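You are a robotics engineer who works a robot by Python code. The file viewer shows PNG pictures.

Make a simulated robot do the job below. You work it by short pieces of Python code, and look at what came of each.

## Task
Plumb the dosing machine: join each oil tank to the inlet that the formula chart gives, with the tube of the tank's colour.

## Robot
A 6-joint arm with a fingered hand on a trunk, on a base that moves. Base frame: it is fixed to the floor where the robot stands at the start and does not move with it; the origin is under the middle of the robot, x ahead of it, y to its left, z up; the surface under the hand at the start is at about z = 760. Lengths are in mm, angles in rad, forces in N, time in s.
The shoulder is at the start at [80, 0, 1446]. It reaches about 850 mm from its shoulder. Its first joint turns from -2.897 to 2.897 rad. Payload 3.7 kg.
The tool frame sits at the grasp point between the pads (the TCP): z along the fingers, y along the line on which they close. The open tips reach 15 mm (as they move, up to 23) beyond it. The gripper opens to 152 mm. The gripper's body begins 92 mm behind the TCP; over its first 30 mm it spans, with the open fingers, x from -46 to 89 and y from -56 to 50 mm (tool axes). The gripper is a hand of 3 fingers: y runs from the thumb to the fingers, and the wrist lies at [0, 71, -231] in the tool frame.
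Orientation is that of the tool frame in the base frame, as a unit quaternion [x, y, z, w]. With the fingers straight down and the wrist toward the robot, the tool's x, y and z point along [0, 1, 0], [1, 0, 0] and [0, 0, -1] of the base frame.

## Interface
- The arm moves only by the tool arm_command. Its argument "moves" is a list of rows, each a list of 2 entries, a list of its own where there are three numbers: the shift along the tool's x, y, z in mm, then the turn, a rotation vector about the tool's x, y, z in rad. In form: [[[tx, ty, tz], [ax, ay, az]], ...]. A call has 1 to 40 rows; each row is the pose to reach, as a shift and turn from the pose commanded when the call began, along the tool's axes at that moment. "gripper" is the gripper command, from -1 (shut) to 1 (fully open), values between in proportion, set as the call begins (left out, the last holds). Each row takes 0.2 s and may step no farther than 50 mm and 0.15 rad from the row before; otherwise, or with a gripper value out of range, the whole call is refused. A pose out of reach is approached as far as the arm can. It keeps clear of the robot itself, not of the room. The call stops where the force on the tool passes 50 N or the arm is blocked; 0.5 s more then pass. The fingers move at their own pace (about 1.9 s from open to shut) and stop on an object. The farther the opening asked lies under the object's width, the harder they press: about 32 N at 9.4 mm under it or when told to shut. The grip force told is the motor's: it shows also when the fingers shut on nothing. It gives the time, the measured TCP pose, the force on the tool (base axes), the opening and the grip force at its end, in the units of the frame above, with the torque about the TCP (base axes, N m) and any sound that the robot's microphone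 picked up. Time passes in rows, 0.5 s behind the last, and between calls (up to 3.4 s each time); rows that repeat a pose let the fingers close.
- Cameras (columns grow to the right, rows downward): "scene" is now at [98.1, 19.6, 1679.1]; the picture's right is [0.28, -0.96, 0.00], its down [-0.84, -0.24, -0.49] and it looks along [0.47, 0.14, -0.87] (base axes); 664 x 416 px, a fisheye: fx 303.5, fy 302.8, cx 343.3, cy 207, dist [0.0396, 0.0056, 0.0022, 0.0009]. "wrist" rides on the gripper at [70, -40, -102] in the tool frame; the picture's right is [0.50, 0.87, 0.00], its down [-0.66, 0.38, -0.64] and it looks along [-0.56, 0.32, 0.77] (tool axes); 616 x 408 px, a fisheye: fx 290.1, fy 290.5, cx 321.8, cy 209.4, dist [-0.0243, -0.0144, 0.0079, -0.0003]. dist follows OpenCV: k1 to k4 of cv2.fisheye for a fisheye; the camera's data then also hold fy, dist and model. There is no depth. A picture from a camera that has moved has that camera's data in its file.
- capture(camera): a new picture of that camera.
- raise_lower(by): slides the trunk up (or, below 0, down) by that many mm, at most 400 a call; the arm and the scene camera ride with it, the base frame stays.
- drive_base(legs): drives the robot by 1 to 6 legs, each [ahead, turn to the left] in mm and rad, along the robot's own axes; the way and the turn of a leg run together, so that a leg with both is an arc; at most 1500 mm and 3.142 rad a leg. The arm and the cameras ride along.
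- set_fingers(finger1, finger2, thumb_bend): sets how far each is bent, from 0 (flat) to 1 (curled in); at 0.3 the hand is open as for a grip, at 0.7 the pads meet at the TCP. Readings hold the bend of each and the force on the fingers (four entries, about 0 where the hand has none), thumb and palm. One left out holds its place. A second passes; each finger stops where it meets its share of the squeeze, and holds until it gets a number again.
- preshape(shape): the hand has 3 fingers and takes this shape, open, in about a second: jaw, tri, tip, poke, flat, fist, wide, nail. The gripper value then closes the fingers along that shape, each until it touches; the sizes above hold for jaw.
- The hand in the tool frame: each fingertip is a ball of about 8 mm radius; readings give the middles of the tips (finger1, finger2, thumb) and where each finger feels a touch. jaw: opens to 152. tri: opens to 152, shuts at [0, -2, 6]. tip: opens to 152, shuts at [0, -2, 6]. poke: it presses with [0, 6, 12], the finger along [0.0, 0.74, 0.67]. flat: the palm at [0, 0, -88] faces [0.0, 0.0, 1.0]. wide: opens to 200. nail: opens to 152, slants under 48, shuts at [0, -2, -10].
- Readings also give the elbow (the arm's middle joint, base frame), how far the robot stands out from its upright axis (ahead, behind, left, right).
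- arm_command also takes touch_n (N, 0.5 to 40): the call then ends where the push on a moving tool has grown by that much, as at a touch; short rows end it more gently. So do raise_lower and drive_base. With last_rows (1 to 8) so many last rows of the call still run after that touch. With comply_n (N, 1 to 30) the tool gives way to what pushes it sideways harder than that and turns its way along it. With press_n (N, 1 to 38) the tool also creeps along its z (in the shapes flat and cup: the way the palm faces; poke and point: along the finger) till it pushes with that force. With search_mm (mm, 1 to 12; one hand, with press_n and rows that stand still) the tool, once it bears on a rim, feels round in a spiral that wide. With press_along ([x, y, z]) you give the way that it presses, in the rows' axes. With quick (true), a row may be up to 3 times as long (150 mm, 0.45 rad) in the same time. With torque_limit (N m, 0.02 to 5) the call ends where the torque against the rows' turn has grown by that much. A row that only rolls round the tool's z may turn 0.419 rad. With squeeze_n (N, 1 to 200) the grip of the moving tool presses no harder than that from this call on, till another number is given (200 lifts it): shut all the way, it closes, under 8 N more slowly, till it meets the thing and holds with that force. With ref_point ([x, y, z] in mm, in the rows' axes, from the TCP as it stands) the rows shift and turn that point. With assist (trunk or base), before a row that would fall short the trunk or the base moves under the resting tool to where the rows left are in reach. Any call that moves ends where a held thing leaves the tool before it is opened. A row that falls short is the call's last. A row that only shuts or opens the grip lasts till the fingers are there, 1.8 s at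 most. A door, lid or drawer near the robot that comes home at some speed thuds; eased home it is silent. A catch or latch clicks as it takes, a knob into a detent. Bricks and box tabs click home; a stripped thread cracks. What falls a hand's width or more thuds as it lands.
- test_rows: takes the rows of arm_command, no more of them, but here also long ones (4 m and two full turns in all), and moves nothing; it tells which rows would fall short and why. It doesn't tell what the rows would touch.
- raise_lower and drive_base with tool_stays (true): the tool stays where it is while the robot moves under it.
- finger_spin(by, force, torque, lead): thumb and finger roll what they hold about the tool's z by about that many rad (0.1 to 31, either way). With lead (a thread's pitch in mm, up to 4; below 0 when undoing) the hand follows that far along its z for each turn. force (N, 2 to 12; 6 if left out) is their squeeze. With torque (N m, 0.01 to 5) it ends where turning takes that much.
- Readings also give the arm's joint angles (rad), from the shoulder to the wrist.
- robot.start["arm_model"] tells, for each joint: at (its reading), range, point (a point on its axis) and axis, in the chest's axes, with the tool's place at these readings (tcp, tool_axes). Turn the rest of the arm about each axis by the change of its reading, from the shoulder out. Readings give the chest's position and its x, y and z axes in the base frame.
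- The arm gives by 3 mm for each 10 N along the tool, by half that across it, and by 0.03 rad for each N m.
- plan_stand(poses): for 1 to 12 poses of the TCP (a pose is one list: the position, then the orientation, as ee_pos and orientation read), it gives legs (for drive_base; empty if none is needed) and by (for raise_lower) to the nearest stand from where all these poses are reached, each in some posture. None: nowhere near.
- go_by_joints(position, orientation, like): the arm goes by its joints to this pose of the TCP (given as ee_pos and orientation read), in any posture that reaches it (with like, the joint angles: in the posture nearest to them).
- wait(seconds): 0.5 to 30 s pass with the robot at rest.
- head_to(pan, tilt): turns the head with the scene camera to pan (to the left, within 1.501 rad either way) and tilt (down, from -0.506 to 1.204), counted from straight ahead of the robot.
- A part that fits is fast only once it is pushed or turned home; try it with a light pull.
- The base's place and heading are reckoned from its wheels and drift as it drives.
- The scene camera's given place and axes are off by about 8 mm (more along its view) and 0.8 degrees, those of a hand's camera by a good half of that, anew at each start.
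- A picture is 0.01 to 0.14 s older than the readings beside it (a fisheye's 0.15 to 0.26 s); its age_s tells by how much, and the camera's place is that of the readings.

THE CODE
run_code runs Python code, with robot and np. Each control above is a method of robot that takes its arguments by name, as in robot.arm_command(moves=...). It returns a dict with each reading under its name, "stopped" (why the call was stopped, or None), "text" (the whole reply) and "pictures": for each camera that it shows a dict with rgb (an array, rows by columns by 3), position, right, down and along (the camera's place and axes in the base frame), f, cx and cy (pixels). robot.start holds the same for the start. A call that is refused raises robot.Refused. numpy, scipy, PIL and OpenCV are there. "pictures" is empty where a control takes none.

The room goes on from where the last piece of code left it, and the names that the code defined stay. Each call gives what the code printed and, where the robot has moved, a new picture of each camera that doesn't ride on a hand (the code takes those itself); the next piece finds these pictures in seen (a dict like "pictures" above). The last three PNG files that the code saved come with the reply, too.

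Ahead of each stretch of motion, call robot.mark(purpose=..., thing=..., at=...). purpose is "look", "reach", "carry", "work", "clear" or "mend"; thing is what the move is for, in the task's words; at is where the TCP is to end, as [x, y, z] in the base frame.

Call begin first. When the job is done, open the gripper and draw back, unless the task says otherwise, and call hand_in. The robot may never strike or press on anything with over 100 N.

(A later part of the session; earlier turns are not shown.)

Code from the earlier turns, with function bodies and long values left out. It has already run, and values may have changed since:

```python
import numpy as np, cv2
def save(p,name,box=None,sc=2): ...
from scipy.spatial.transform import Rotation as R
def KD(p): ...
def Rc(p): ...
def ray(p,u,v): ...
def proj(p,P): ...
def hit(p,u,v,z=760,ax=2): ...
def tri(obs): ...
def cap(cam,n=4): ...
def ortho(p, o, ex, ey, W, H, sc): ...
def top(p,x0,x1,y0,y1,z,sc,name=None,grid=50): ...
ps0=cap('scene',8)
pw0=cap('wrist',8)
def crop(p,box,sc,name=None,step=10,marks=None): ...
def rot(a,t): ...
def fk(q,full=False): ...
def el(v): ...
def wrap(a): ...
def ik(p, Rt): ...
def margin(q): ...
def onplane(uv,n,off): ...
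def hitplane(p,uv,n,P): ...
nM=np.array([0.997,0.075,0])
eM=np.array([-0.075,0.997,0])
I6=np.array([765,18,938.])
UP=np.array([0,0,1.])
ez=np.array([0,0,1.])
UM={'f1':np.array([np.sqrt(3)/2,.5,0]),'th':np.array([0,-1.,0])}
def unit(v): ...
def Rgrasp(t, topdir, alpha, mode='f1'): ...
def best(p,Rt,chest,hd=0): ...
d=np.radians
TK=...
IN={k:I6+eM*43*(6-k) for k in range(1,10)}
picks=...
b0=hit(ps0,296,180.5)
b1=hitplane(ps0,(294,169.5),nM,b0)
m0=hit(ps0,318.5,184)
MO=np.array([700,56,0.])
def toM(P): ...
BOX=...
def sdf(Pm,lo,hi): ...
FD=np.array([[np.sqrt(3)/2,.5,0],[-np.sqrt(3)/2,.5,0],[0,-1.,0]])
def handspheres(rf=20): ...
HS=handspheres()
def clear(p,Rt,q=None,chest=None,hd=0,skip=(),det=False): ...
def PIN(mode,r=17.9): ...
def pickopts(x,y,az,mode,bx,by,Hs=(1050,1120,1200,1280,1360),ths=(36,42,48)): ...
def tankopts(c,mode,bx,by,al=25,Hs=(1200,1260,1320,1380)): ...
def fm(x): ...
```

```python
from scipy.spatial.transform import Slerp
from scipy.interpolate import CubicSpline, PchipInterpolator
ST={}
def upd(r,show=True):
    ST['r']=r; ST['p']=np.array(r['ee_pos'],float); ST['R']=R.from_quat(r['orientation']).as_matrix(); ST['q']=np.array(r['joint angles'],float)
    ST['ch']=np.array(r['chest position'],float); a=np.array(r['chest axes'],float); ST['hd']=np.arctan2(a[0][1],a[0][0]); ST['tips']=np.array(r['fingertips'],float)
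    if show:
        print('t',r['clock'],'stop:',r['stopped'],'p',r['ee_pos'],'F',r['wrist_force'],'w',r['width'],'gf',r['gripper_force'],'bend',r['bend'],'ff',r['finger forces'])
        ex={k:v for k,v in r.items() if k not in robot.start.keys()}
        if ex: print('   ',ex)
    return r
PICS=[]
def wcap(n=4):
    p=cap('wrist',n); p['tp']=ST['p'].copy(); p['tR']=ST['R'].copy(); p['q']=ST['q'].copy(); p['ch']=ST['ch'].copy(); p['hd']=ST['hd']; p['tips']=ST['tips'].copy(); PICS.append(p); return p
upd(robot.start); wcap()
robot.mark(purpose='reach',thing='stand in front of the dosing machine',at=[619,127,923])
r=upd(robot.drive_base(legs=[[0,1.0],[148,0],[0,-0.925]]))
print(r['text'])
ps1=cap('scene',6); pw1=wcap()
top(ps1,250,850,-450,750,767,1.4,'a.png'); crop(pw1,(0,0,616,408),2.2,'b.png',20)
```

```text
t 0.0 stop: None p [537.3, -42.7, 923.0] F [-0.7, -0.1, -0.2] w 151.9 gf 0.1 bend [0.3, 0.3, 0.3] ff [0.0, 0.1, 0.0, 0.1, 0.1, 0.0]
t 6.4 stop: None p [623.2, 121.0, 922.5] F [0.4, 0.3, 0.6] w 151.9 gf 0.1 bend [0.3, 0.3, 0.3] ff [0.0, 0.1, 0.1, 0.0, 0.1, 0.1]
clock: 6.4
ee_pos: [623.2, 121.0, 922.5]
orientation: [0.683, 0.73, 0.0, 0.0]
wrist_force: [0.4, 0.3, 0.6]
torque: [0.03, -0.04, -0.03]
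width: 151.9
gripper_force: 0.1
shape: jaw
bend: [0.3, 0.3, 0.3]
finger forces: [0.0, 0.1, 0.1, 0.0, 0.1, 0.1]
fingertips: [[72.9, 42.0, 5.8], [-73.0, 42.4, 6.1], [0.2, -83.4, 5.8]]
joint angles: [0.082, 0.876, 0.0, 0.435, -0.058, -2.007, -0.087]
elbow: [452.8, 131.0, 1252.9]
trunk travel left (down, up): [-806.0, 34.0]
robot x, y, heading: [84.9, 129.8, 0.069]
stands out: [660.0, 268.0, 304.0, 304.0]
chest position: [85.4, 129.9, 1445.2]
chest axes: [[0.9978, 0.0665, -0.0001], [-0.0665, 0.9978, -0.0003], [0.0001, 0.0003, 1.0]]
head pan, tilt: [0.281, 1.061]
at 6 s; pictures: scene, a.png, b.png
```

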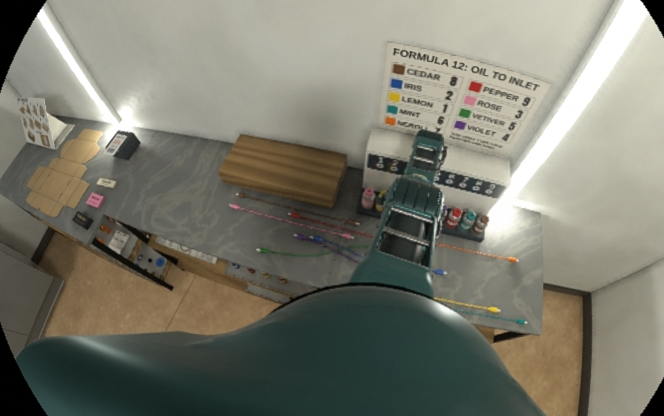

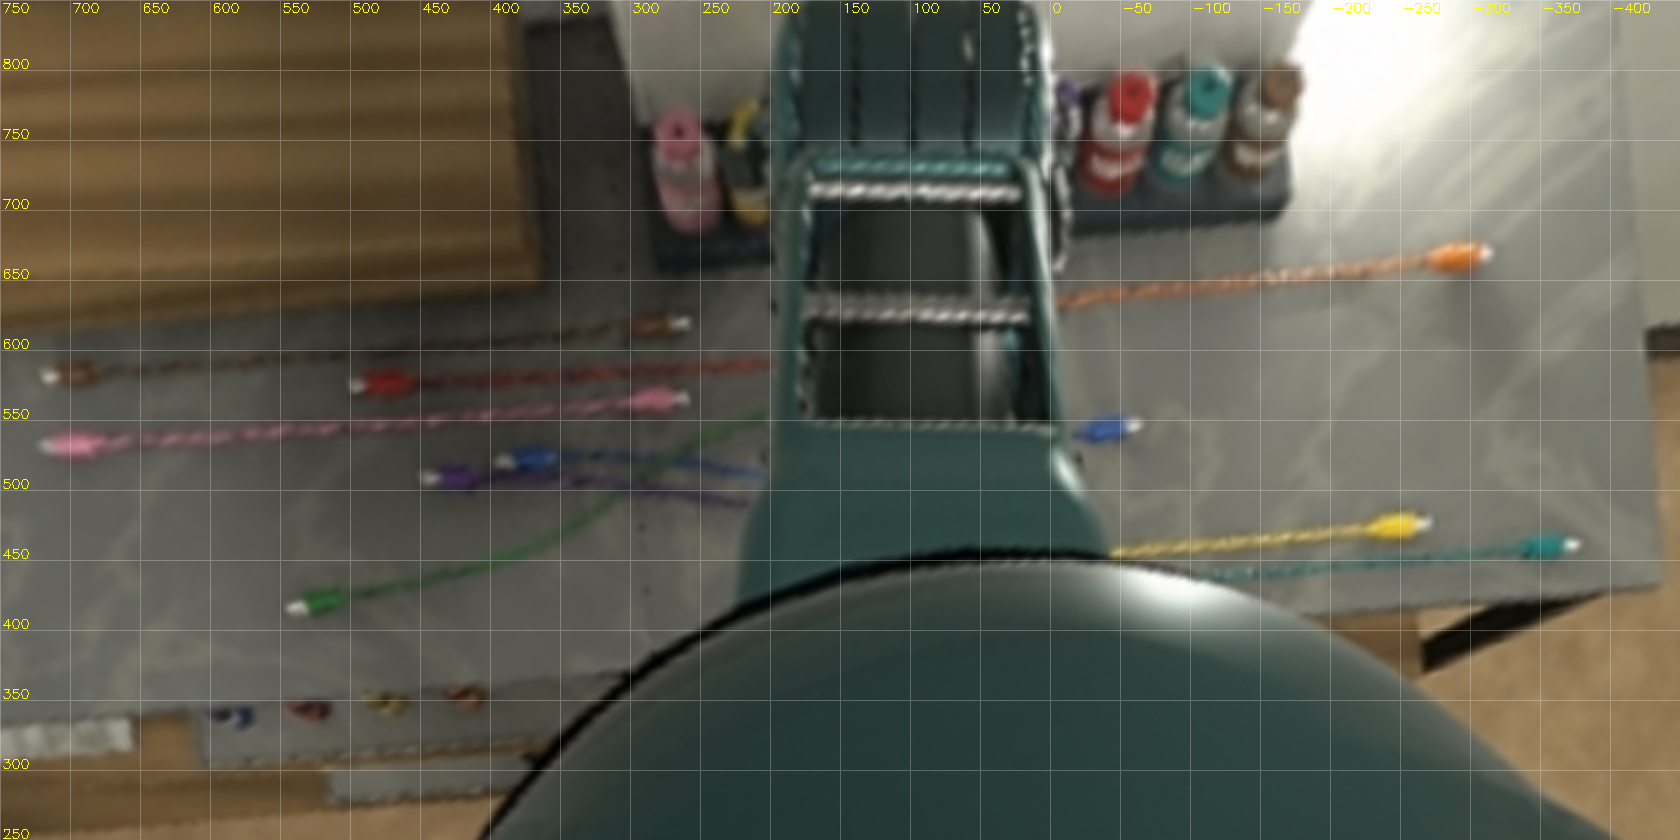

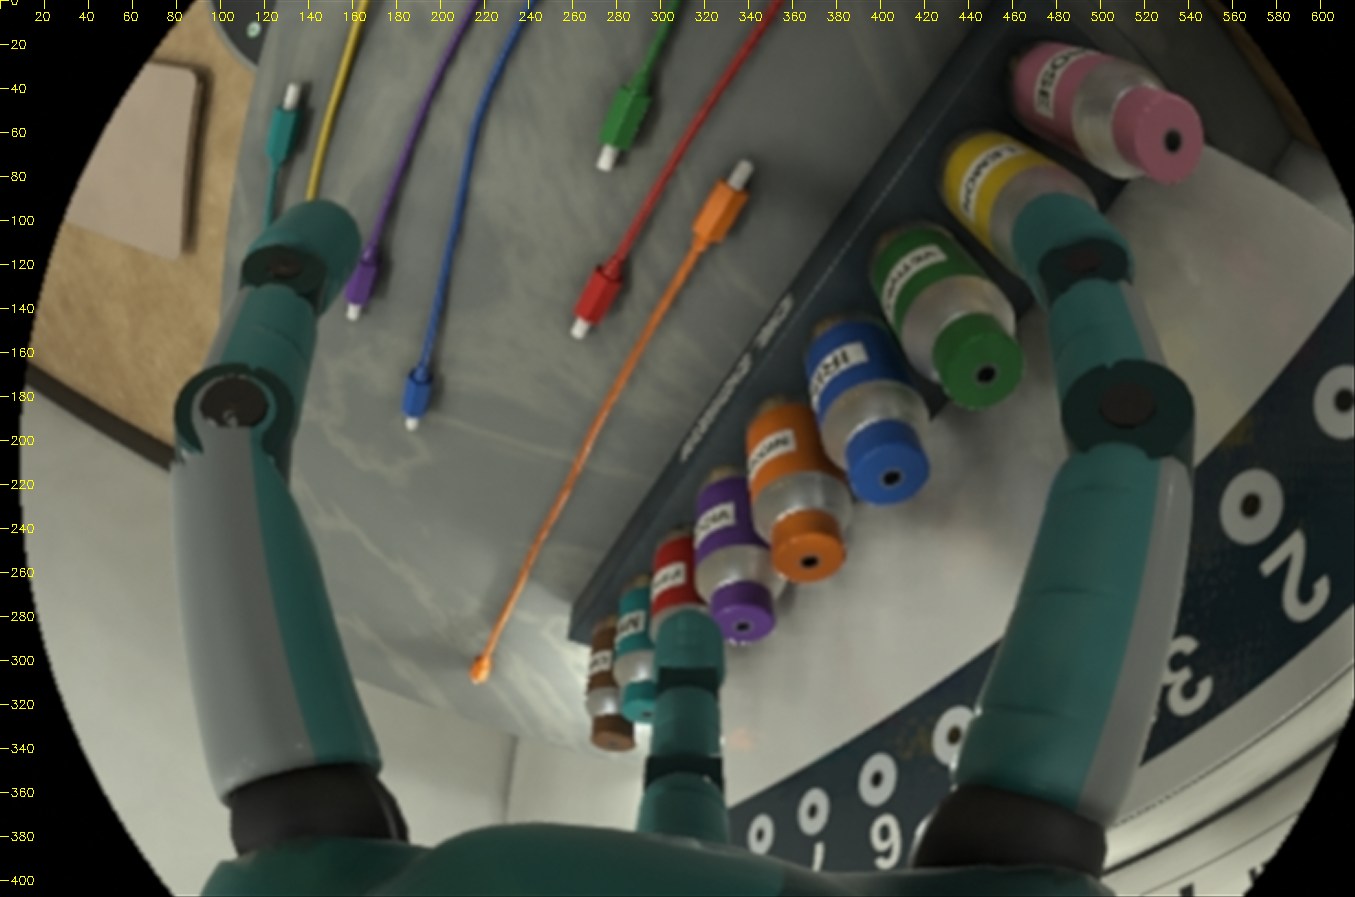

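```python
def ikw(p,Rt,qref=None,ch=None):
    ch=ST['ch'] if ch is None else ch
    Rb=rot(ez,ST['hd']); S=ik(Rb.T@(np.array(p,float)-ch),Rb.T@Rt)
    if not S: return None
    if qref is None: return max(S,key=margin)
    out=[]
    for q in S:
        q=q.copy()
        for j in(4,6): q[j]=qref[j]+wrap(q[j]-qref[j])
        out.append(q)
    return min(out,key=lambda q:np.abs(q-qref).sum())
def fkw(q,ch=None):
    ch=ST['ch'] if ch is None else ch
    Rb=rot(ez,ST['hd']); p,Rt=fk(q); return Rb@p+ch,Rb@Rt
def ang(Ra,Rb): return np.linalg.norm(R.from_matrix(Ra.T@Rb).as_rotvec())
def dense_joint(qs,n=200):
    qs=np.array(qs); P=[fkw(q) for q in qs]
    s=np.r_[0,np.cumsum([max(np.linalg.norm(P[i+1][0]-P[i][0])/300,ang(P[i][1],P[i+1][1]),0.02)**0.7 for i in range(len(qs)-1)])]
    Q=PchipInterpolator(s,qs)(np.linspace(0,s[-1],n)); return [fkw(q) for q in Q]
def dense_cart(keys,n=200):
    ps=np.array([k[0] for k in keys],float); Rs=[k[1] for k in keys]
    s=np.r_[0,np.cumsum([max(np.linalg.norm(ps[i+1]-ps[i])/300,ang(Rs[i],Rs[i+1]),0.02)**0.7 for i in range(len(ps)-1)])]
    u=np.linspace(0,s[-1],n); P=PchipInterpolator(s,ps)(u)
    qq=[R.from_matrix(x).as_quat() for x in Rs]
    for i in range(1,len(qq)):
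        if qq[i]@qq[i-1]<0: qq[i]=-qq[i]
    Qd=PchipInterpolator(s,np.array(qq))(u); return list(zip(P,R.from_quat(Qd).as_matrix()))
def sample(D,v=40,w=0.125):
    c=np.r_[0,np.cumsum([max(np.linalg.norm(D[i+1][0]-D[i][0])/v,ang(D[i][1],D[i+1][1])/w,1e-6) for i in range(len(D)-1)])]
    n=max(2,int(np.ceil(c[-1]+1.5))); sp=np.minimum(1,np.minimum(np.arange(n)+1,n-np.arange(n))/2.0); cs=np.cumsum(sp); cs=cs/cs[-1]*c[-1]
    sl=Slerp(c,R.from_matrix([x[1] for x in D])); Ps=np.array([x[0] for x in D])
    return [(np.array([np.interp(x,c,Ps[:,j]) for j in range(3)]),sl(min(x,c[-1])).as_matrix()) for x in cs]
def rows(S):
    return [[(ST['R'].T@(p-ST['p'])).round(2).tolist(),R.from_matrix(ST['R'].T@Rt).as_rotvec().round(5).tolist()] for p,Rt in S]
def check(S,verbose=False,ch=None,q=None):
    q=ST['q'] if q is None else q; mm=9;cc=999;dq=0; ch=ST['ch'] if ch is None else ch
    for i,(p,Rt) in enumerate(S):
        q2=ikw(p,Rt,q,ch)
        if q2 is None: print('row',i,'out of reach'); return False
        dq=max(dq,np.abs(q2-q).max()); q=q2; m=margin(q); c=clear(p,Rt,q,ch,ST['hd']); mm=min(mm,m); cc=min(cc,c)
        if verbose: print(i,p.round(),q,round(m,2),round(c))
    print('rows',len(S),'margin',round(mm,2),'clear',round(cc,1),'dq',round(dq,2),'q end',q); return mm>-0.005 and cc>0
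def run(S,**kw):
    r=None
    while S:
        A,S=S[:40],S[40:]; r=upd(robot.arm_command(moves=rows(A),**kw))
        if r['stopped']: break
    return r
def azv(a): return np.array([np.cos(d(a)),np.sin(d(a)),0])
def gv(w): return -1+2*w/152
t=azv(-84); Rp=Rgrasp(t,UP,d(90-42),'f1'); pp=np.array([668,-291,768])-t*7-Rp@PIN('f1')
for H in(1180,1220,1250,1280):
    ch=ST['ch']*[1,1,0]+[0,0,H]; q=ikw(pp,Rp,None,ch); print(H,q,None if q is None else (margin(q),clear(pp,Rp,q,ch,ST['hd'],det=True)))
    for az in(150,195,240,255):
        Rt=Rgrasp(-UP,azv(az),d(25),'f1'); p=TK['orange']+[0,0,40]-Rt@PIN('f1'); q=ikw(p,Rt,None,ch); print('   ',az,q)
drop=215
q1=ikw(pp+[0,0,45+drop],Rp); S=sample(dense_joint([ST['q'],q1])); check(S,True)
print(robot.test_rows(moves=rows(S))['text'])
```

```text
1180 [ 0.68  0.76  0.    1.01  0.18 -1.12  1.65] (np.float64(0.8835705479104856), {'table': (np.float64(15.9), 5), 'body': (np.float64(66.5), 40), 'plate': (np.float64(42.9), 23), 'tanks': (np.float64(18.7), 35), 'caps': (np.float64(26.9), 36), 'wood': (np.float64(412.4), 47), 'wall': (np.float64(140.6), 39)})
    150 [-0.03  0.69  0.    1.72 -1.01 -1.87 -1.93]
    195 [ 0.21  0.57  0.    1.99 -0.27 -1.6  -2.51]
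    240 [ 0.46  0.69  0.    1.72  0.57 -1.56 -3.13]
    255 [ 0.49  0.78  0.    1.53  0.77 -1.61  2.92]
1220 [ 0.68  0.76  0.    0.86  0.19 -0.97  1.62] (np.float64(0.8217572438291065), {'table': (np.float64(15.9), 5), 'body': (np.float64(66.5), 40), 'plate': (np.float64(42.9), 23), 'tanks': (np.float64(18.7), 35), 'caps': (np.float64(26.9), 36), 'wood': (np.float64(424.6), 47), 'wall': (np.float64(140.6), 39)})
    150 [-0.03  0.62  0.    1.68 -0.99 -1.81 -1.83]
    195 [ 0.21  0.49  0.    1.95 -0.27 -1.48 -2.47]
    240 [ 0.46  0.62  0.    1.68  0.57 -1.47  3.09]
    255 [ 0.49  0.71  0.    1.49  0.77 -1.54  2.85]
1250 [ 0.68  0.79  0.    0.69  0.22 -0.83  1.58] (np.float64(0.6518759525973693), {'table': (np.float64(15.9), 5), 'body': (np.float64(66.5), 40), 'plate': (np.float64(42.9), 23), 'tanks': (np.float64(18.7), 35), 'caps': (np.float64(26.9), 36), 'wood': (np.float64(438.3), 47), 'wall': (np.float64(140.6), 39)})
    150 [-0.03  0.58  0.    1.63 -0.97 -1.76 -1.76]
    195 [ 0.21  0.43  0.    1.9  -0.27 -1.39 -2.45]
    240 [ 0.46  0.57  0.    1.64  0.58 -1.4   3.04]
    255 [ 0.49  0.67  0.    1.44  0.78 -1.48  2.79]
1280 [ 0.68  0.9   0.    0.32  0.29 -0.59  1.48] (np.float64(0.28343560628962317), {'table': (np.float64(15.9), 5), 'body': (np.float64(66.5), 40), 'plate': (np.float64(42.9), 23), 'tanks': (np.float64(18.7), 35), 'caps': (np.float64(26.9), 36), 'wood': (np.float64(464.0), 46), 'wall': (np.float64(140.6), 39)})
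    150 [-0.03  0.54  0.    1.58 -0.96 -1.71 -1.68]
    195 [ 0.21  0.38  0.    1.85 -0.28 -1.29 -2.42]
    240 [ 0.46  0.53  0.    1.59  0.59 -1.32  2.99]
    255 [ 0.49  0.64  0.    1.39  0.78 -1.41  2.73]
0 [631. 113. 922.] [ 0.1   0.87  0.    0.45 -0.05 -1.99 -0.05] 0.02 67
1 [646.  94. 922.] [ 0.12  0.87  0.    0.47 -0.04 -1.94  0.04] 0.06 61
2 [659.  75. 923.] [ 0.15  0.86  0.    0.5  -0.03 -1.9   0.12] 0.11 58
3 [671.  54. 926.] [ 0.18  0.86  0.    0.53 -0.02 -1.86  0.2 ] 0.15 54
4 [681.  34. 929.] [ 0.21  0.85  0.    0.55 -0.01 -1.82  0.28] 0.19 44
5 [690.  13. 933.] [ 0.23  0.85  0.    0.58  0.   -1.78  0.36] 0.23 36
6 [698.  -8. 938.] [ 0.26  0.84  0.    0.6   0.01 -1.74  0.44] 0.27 29
7 [704. -28. 943.] [ 0.29  0.83  0.    0.63  0.02 -1.69  0.51] 0.31 23
8 [708. -49. 949.] [ 0.32  0.83  0.    0.65  0.04 -1.65  0.59] 0.35 20
9 [712. -70. 955.] [ 0.34  0.82  0.    0.68  0.05 -1.61  0.67] 0.39 18
10 [713. -90. 962.] [ 0.37  0.82  0.    0.71  0.06 -1.57  0.75] 0.43 20
11 [ 714. -110.  968.] [ 0.4   0.81  0.    0.73  0.07 -1.53  0.83] 0.48 25
12 [ 713. -130.  975.] [ 0.42  0.81  0.    0.76  0.08 -1.49  0.91] 0.52 29
13 [ 711. -149.  982.] [ 0.45  0.8   0.    0.78  0.09 -1.45  0.98] 0.56 35
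14 [ 708. -168.  989.] [ 0.48  0.8   0.    0.81  0.1  -1.41  1.06] 0.6 43
15 [ 704. -185.  995.] [ 0.5   0.79  0.    0.83  0.11 -1.37  1.14] 0.64 53
16 [ 700. -203. 1002.] [ 0.53  0.79  0.    0.86  0.12 -1.33  1.22] 0.68 61
17 [ 695. -219. 1009.] [ 0.56  0.78  0.    0.88  0.13 -1.29  1.3 ] 0.72 62
18 [ 689. -235. 1015.] [ 0.58  0.77  0.    0.91  0.14 -1.25  1.37] 0.76 67
19 [ 683. -251. 1022.] [ 0.61  0.77  0.    0.93  0.15 -1.21  1.45] 0.8 76
20 [ 677. -266. 1028.] [ 0.64  0.76  0.    0.96  0.16 -1.17  1.53] 0.84 90
21 [ 671. -280. 1035.] [ 0.67  0.76  0.    0.98  0.17 -1.13  1.61] 0.88 106
22 [ 668. -287. 1038.] [ 0.68  0.76  0.    1.    0.18 -1.11  1.65] 0.9 114
rows 23 margin 0.02 clear 18.2 dq 0.08 q end [ 0.68  0.76  0.    1.    0.18 -1.11  1.65]
every row is in reach
fingertips at the last pose, as now bent (base frame): [[676.0, -353.0, 1090.0], [593.0, -267.0, 1006.0], [738.0, -252.0, 1006.0]]
at 6 s; pictures: scene
```

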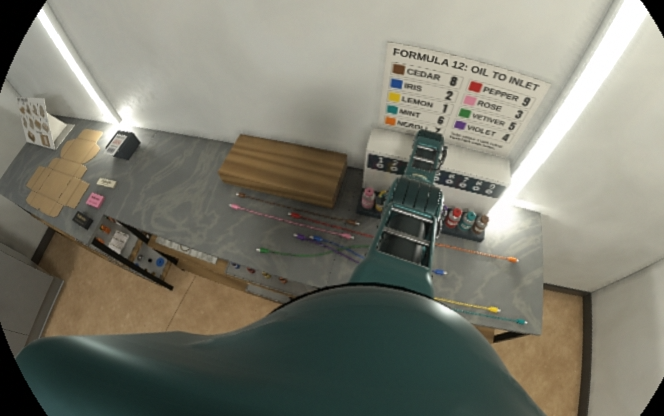

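```python
drop=195
q1=ikw(pp+[0,0,50+drop],Rp); qm=(ST['q']+q1)/2; pm,Rm_=fkw(qm); qm=ikw([645,-85,975],Rm_,qm)
S=sample(dense_joint([ST['q'],qm,q1]),w=0.135); ok=check(S)
if ok:
    robot.mark(purpose='reach',thing='orange tube, right plug',at=pp.round().tolist())
    run(S,gripper=gv(30)); pwa=wcap()
    print(ST['tips'],ST['q'],q1)
    print(clear(ST['p']-[0,0,drop],ST['R'],det=True))
    crop(pwa,(0,0,616,408),2.2,'a.png',20,proj(pwa,ST['tips']@ST['R'].T+ST['p']))
```

```text
rows 22 margin 0.0 clear 61.4 dq 0.13 q end [ 0.68  0.75  0.    0.94  0.19 -1.05  1.64]
t 11.3 stop: None p [668.4, -286.8, 1022.7] F [-0.7, 0.0, 0.7] w 30.2 gf 0.0 bend [0.62, 0.62, 0.62] ff [0.0, 0.0, 0.0, 0.0, 0.0, 0.0]
    {"joints allow a turn about the tool's z of": [0.873, -0.698]}
[[ 19.9  12.5   7.4]
 [-20.   11.1   7. ]
 [  0.1 -23.7   6.1]] [ 0.68  0.75  0.    0.94  0.18 -1.06  1.64] [ 0.68  0.75  0.    0.94  0.19 -1.05  1.64]
{'table': (np.float64(65.1), 10), 'body': (np.float64(66.0), 40), 'plate': (np.float64(82.2), 12), 'tanks': (np.float64(38.4), 23), 'caps': (np.float64(34.5), 35), 'wood': (np.float64(513.6), 43), 'wall': (np.float64(139.6), 39)}
at 11 s; pictures: scene, a.png
```

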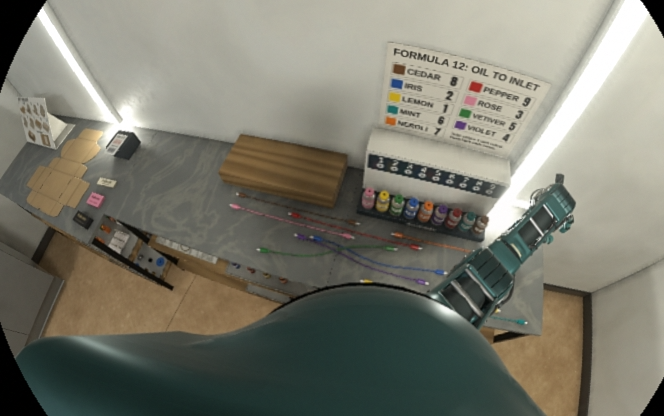

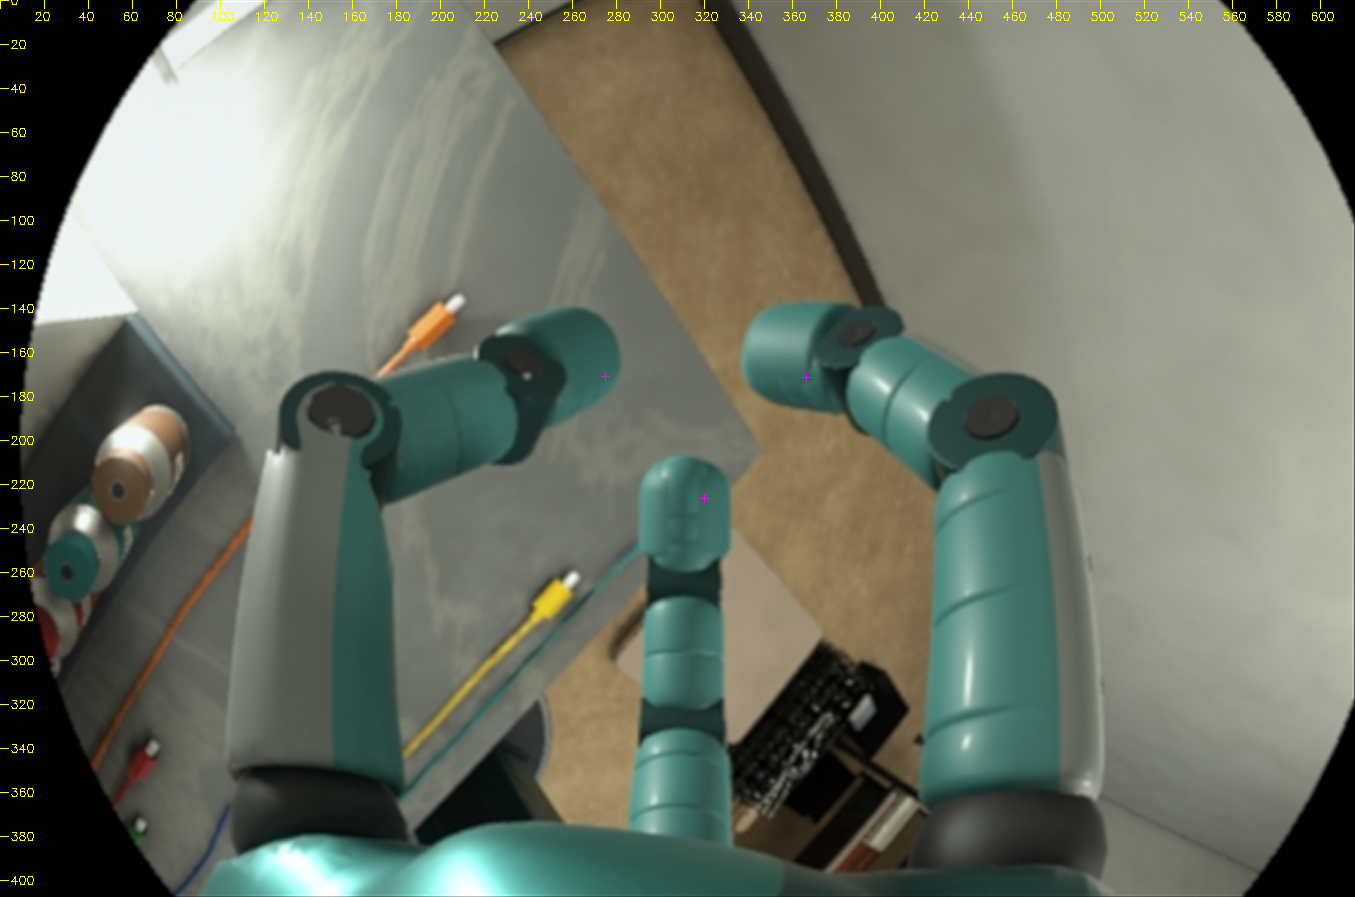

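```python
ps2=cap('scene',6)
r=upd(robot.raise_lower(by=-drop)); pwb=wcap(); print(ST['ch'],ST['q'])
crop(pwb,(0,0,616,408),2.2,'a.png',20,proj(pwb,ST['tips']@ST['R'].T+ST['p']))
crop(pwb,(190,90,420,290),6,'b.png',10,proj(pwb,ST['tips']@ST['R'].T+ST['p']))
top(ps2,350,750,-150,550,767,2.2,'c.png')
```

```text
t 14.1 stop: None p [668.7, -286.8, 829.3] F [0.9, 0.1, -0.5] w 30.2 gf 0.1 bend [0.62, 0.62, 0.62] ff [0.1, 0.1, 0.1, 0.0, 0.0, 0.0]
[  86.4  128.3 1251.7] [ 0.68  0.76  0.    0.94  0.18 -1.05  1.64]
at 14 s; pictures: scene, a.png, b.png, c.png
```

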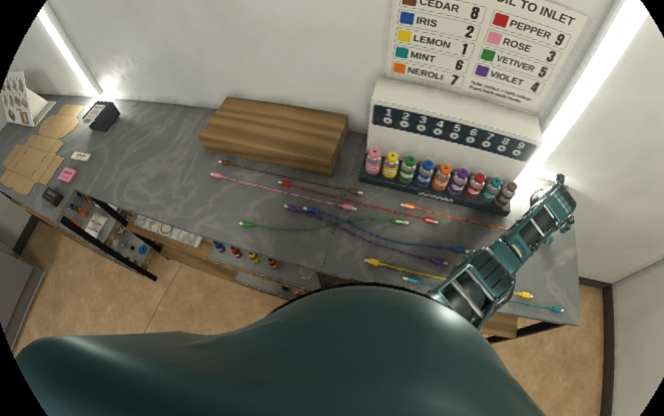

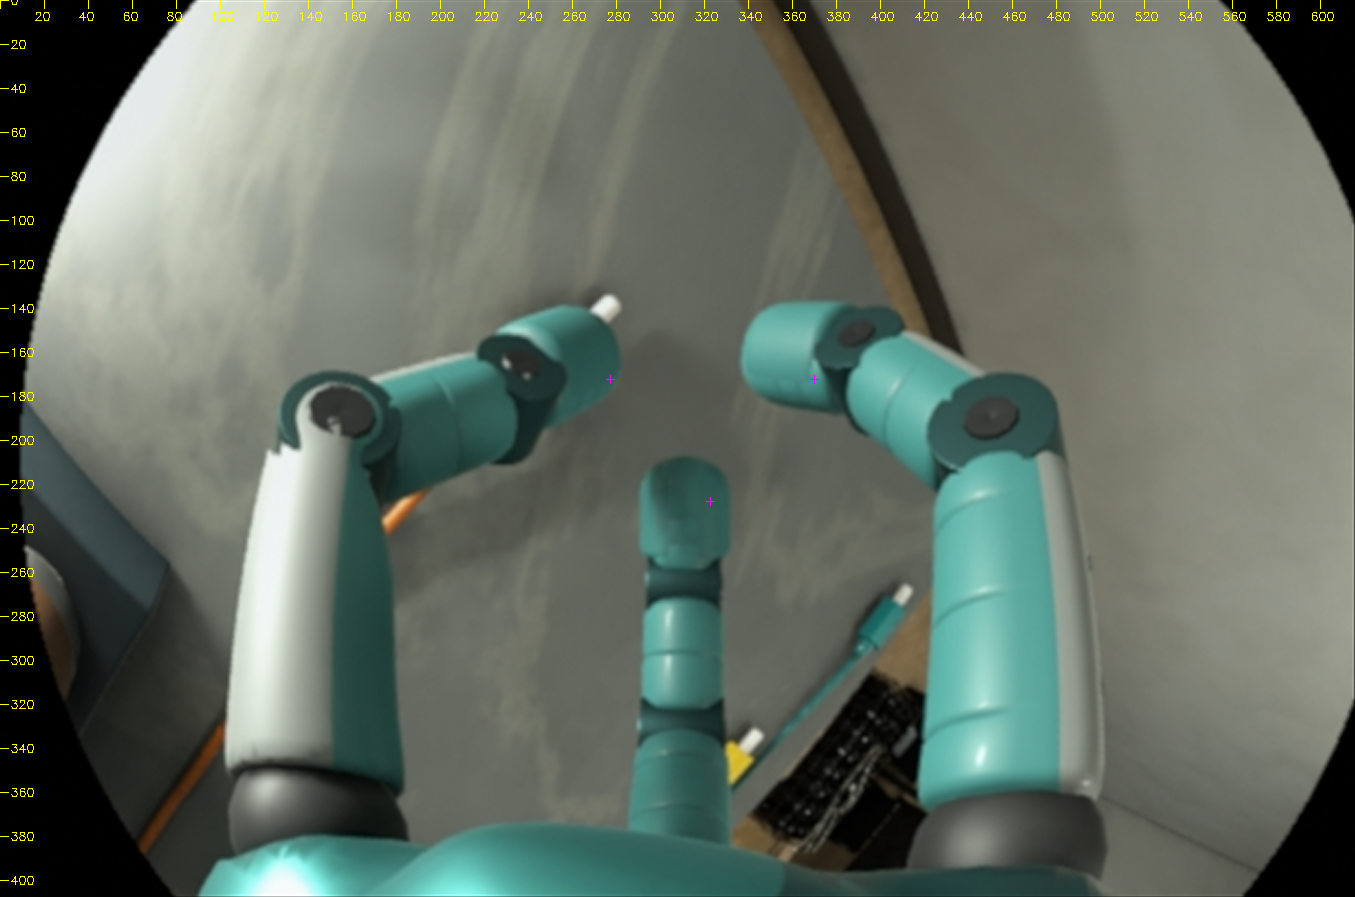

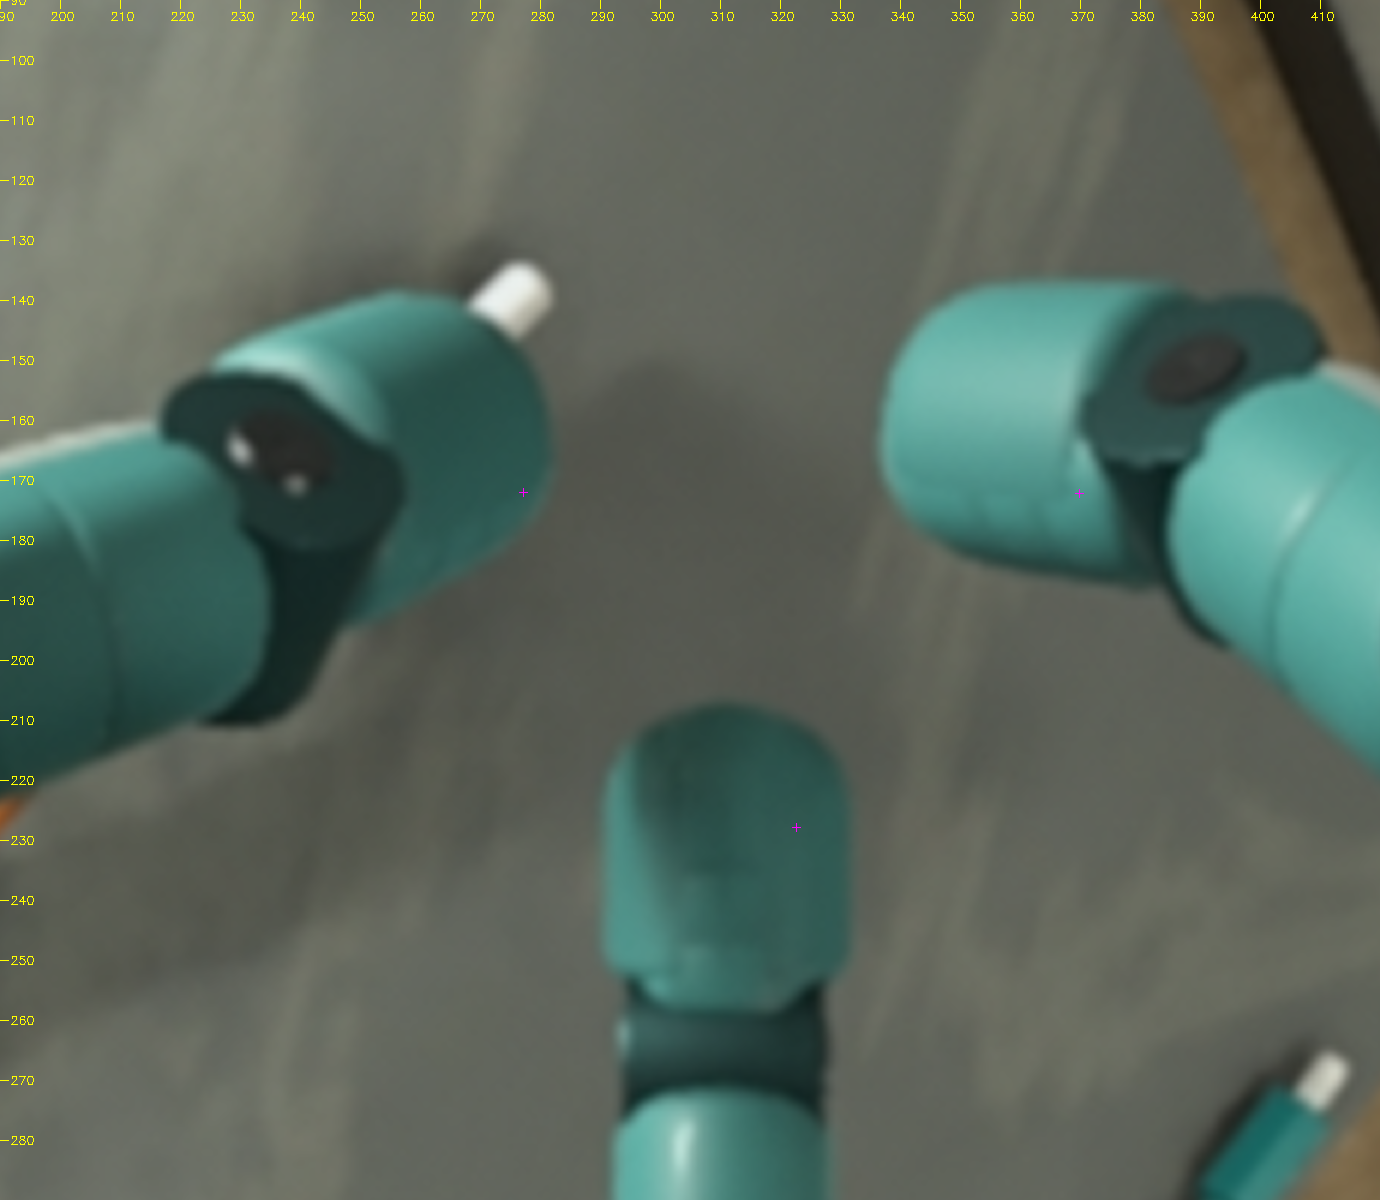

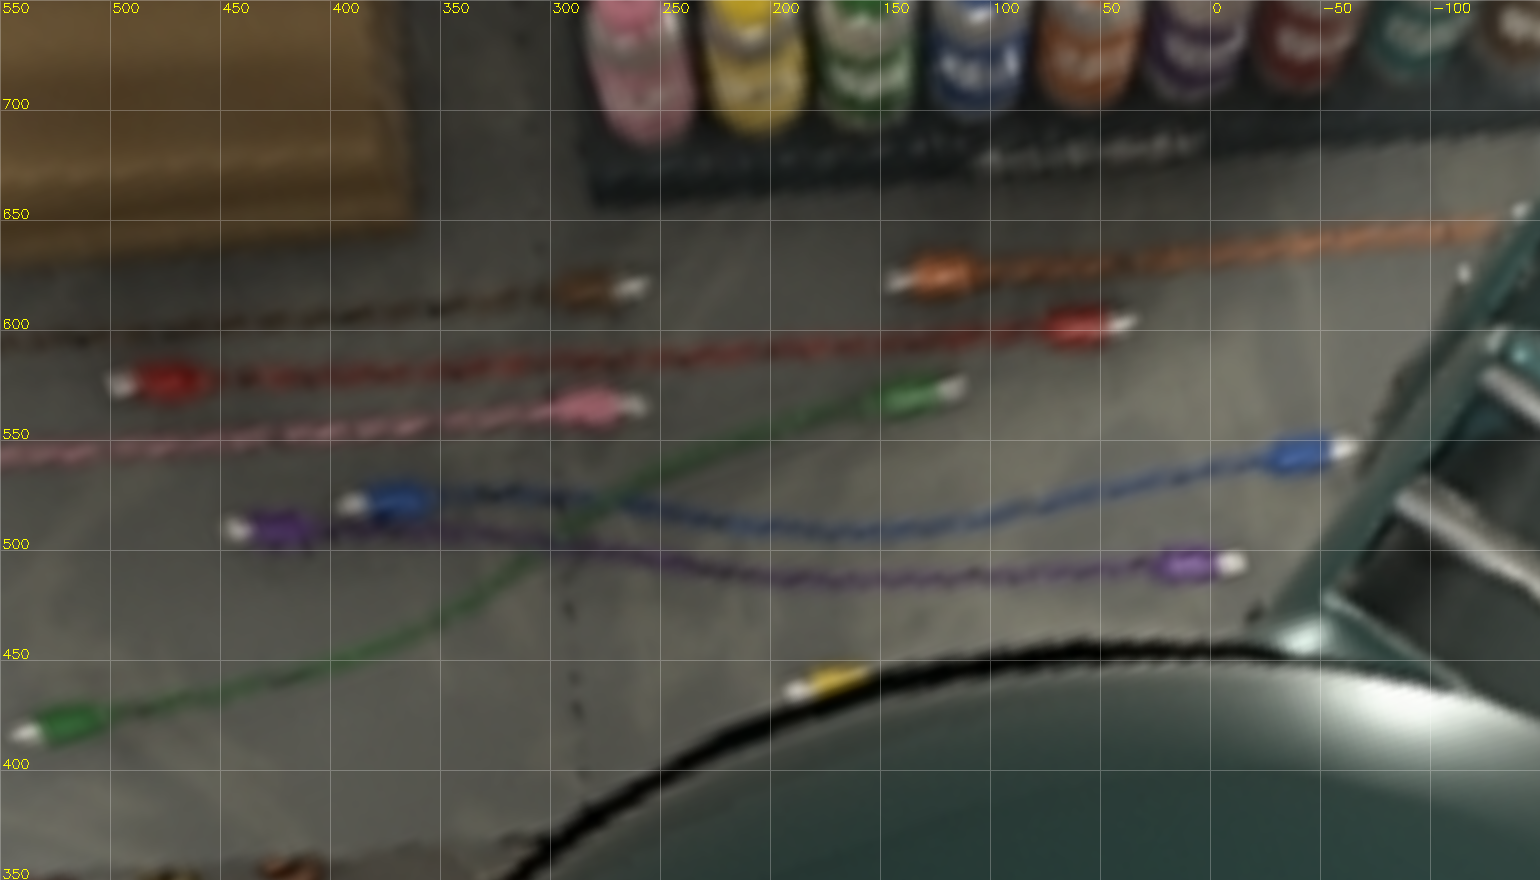

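```python
np.set_printoptions(precision=3,suppress=True,linewidth=200)
ps3=cap('scene',6)
for p in PICS:
    Rb=rot(ez,p['hd']); pf,Rf=fk(p['q']); pf=Rb@pf+p['ch']; Rf=Rb@Rf
    print(p['tR'].T@(p['position']-p['tp']), Rf.T@(p['position']-pf), R.from_matrix(Rc(p).T@p['tR']).as_rotvec(), R.from_matrix(Rc(p).T@Rf).as_rotvec())
crop(pw1,(250,20,616,400),3.6,'a.png',10)
crop(pwa,(10,110,280,400),4.5,'b.png',10)
crop(ps3,(350,70,560,230),7,'c.png',10)
```

```text
[  68.4  -41.6 -103.3] [  68.71   -40.046 -103.046] [ 0.635  0.366 -1.003] [ 0.636  0.365 -1.002]
[  69.363  -39.278 -102.9  ] [  68.067  -39.294 -103.321] [ 0.634  0.368 -1.001] [ 0.634  0.367 -1.001]
[  70.83   -40.314 -103.078] [  71.527  -40.275 -101.524] [ 0.634  0.366 -1.002] [ 0.633  0.366 -1.002]
[  69.759  -41.122 -101.085] [  69.506  -41.129 -102.202] [ 0.636  0.367 -1.003] [ 0.633  0.366 -1.003]
at 14 s; pictures: a.png, b.png, c.png
```

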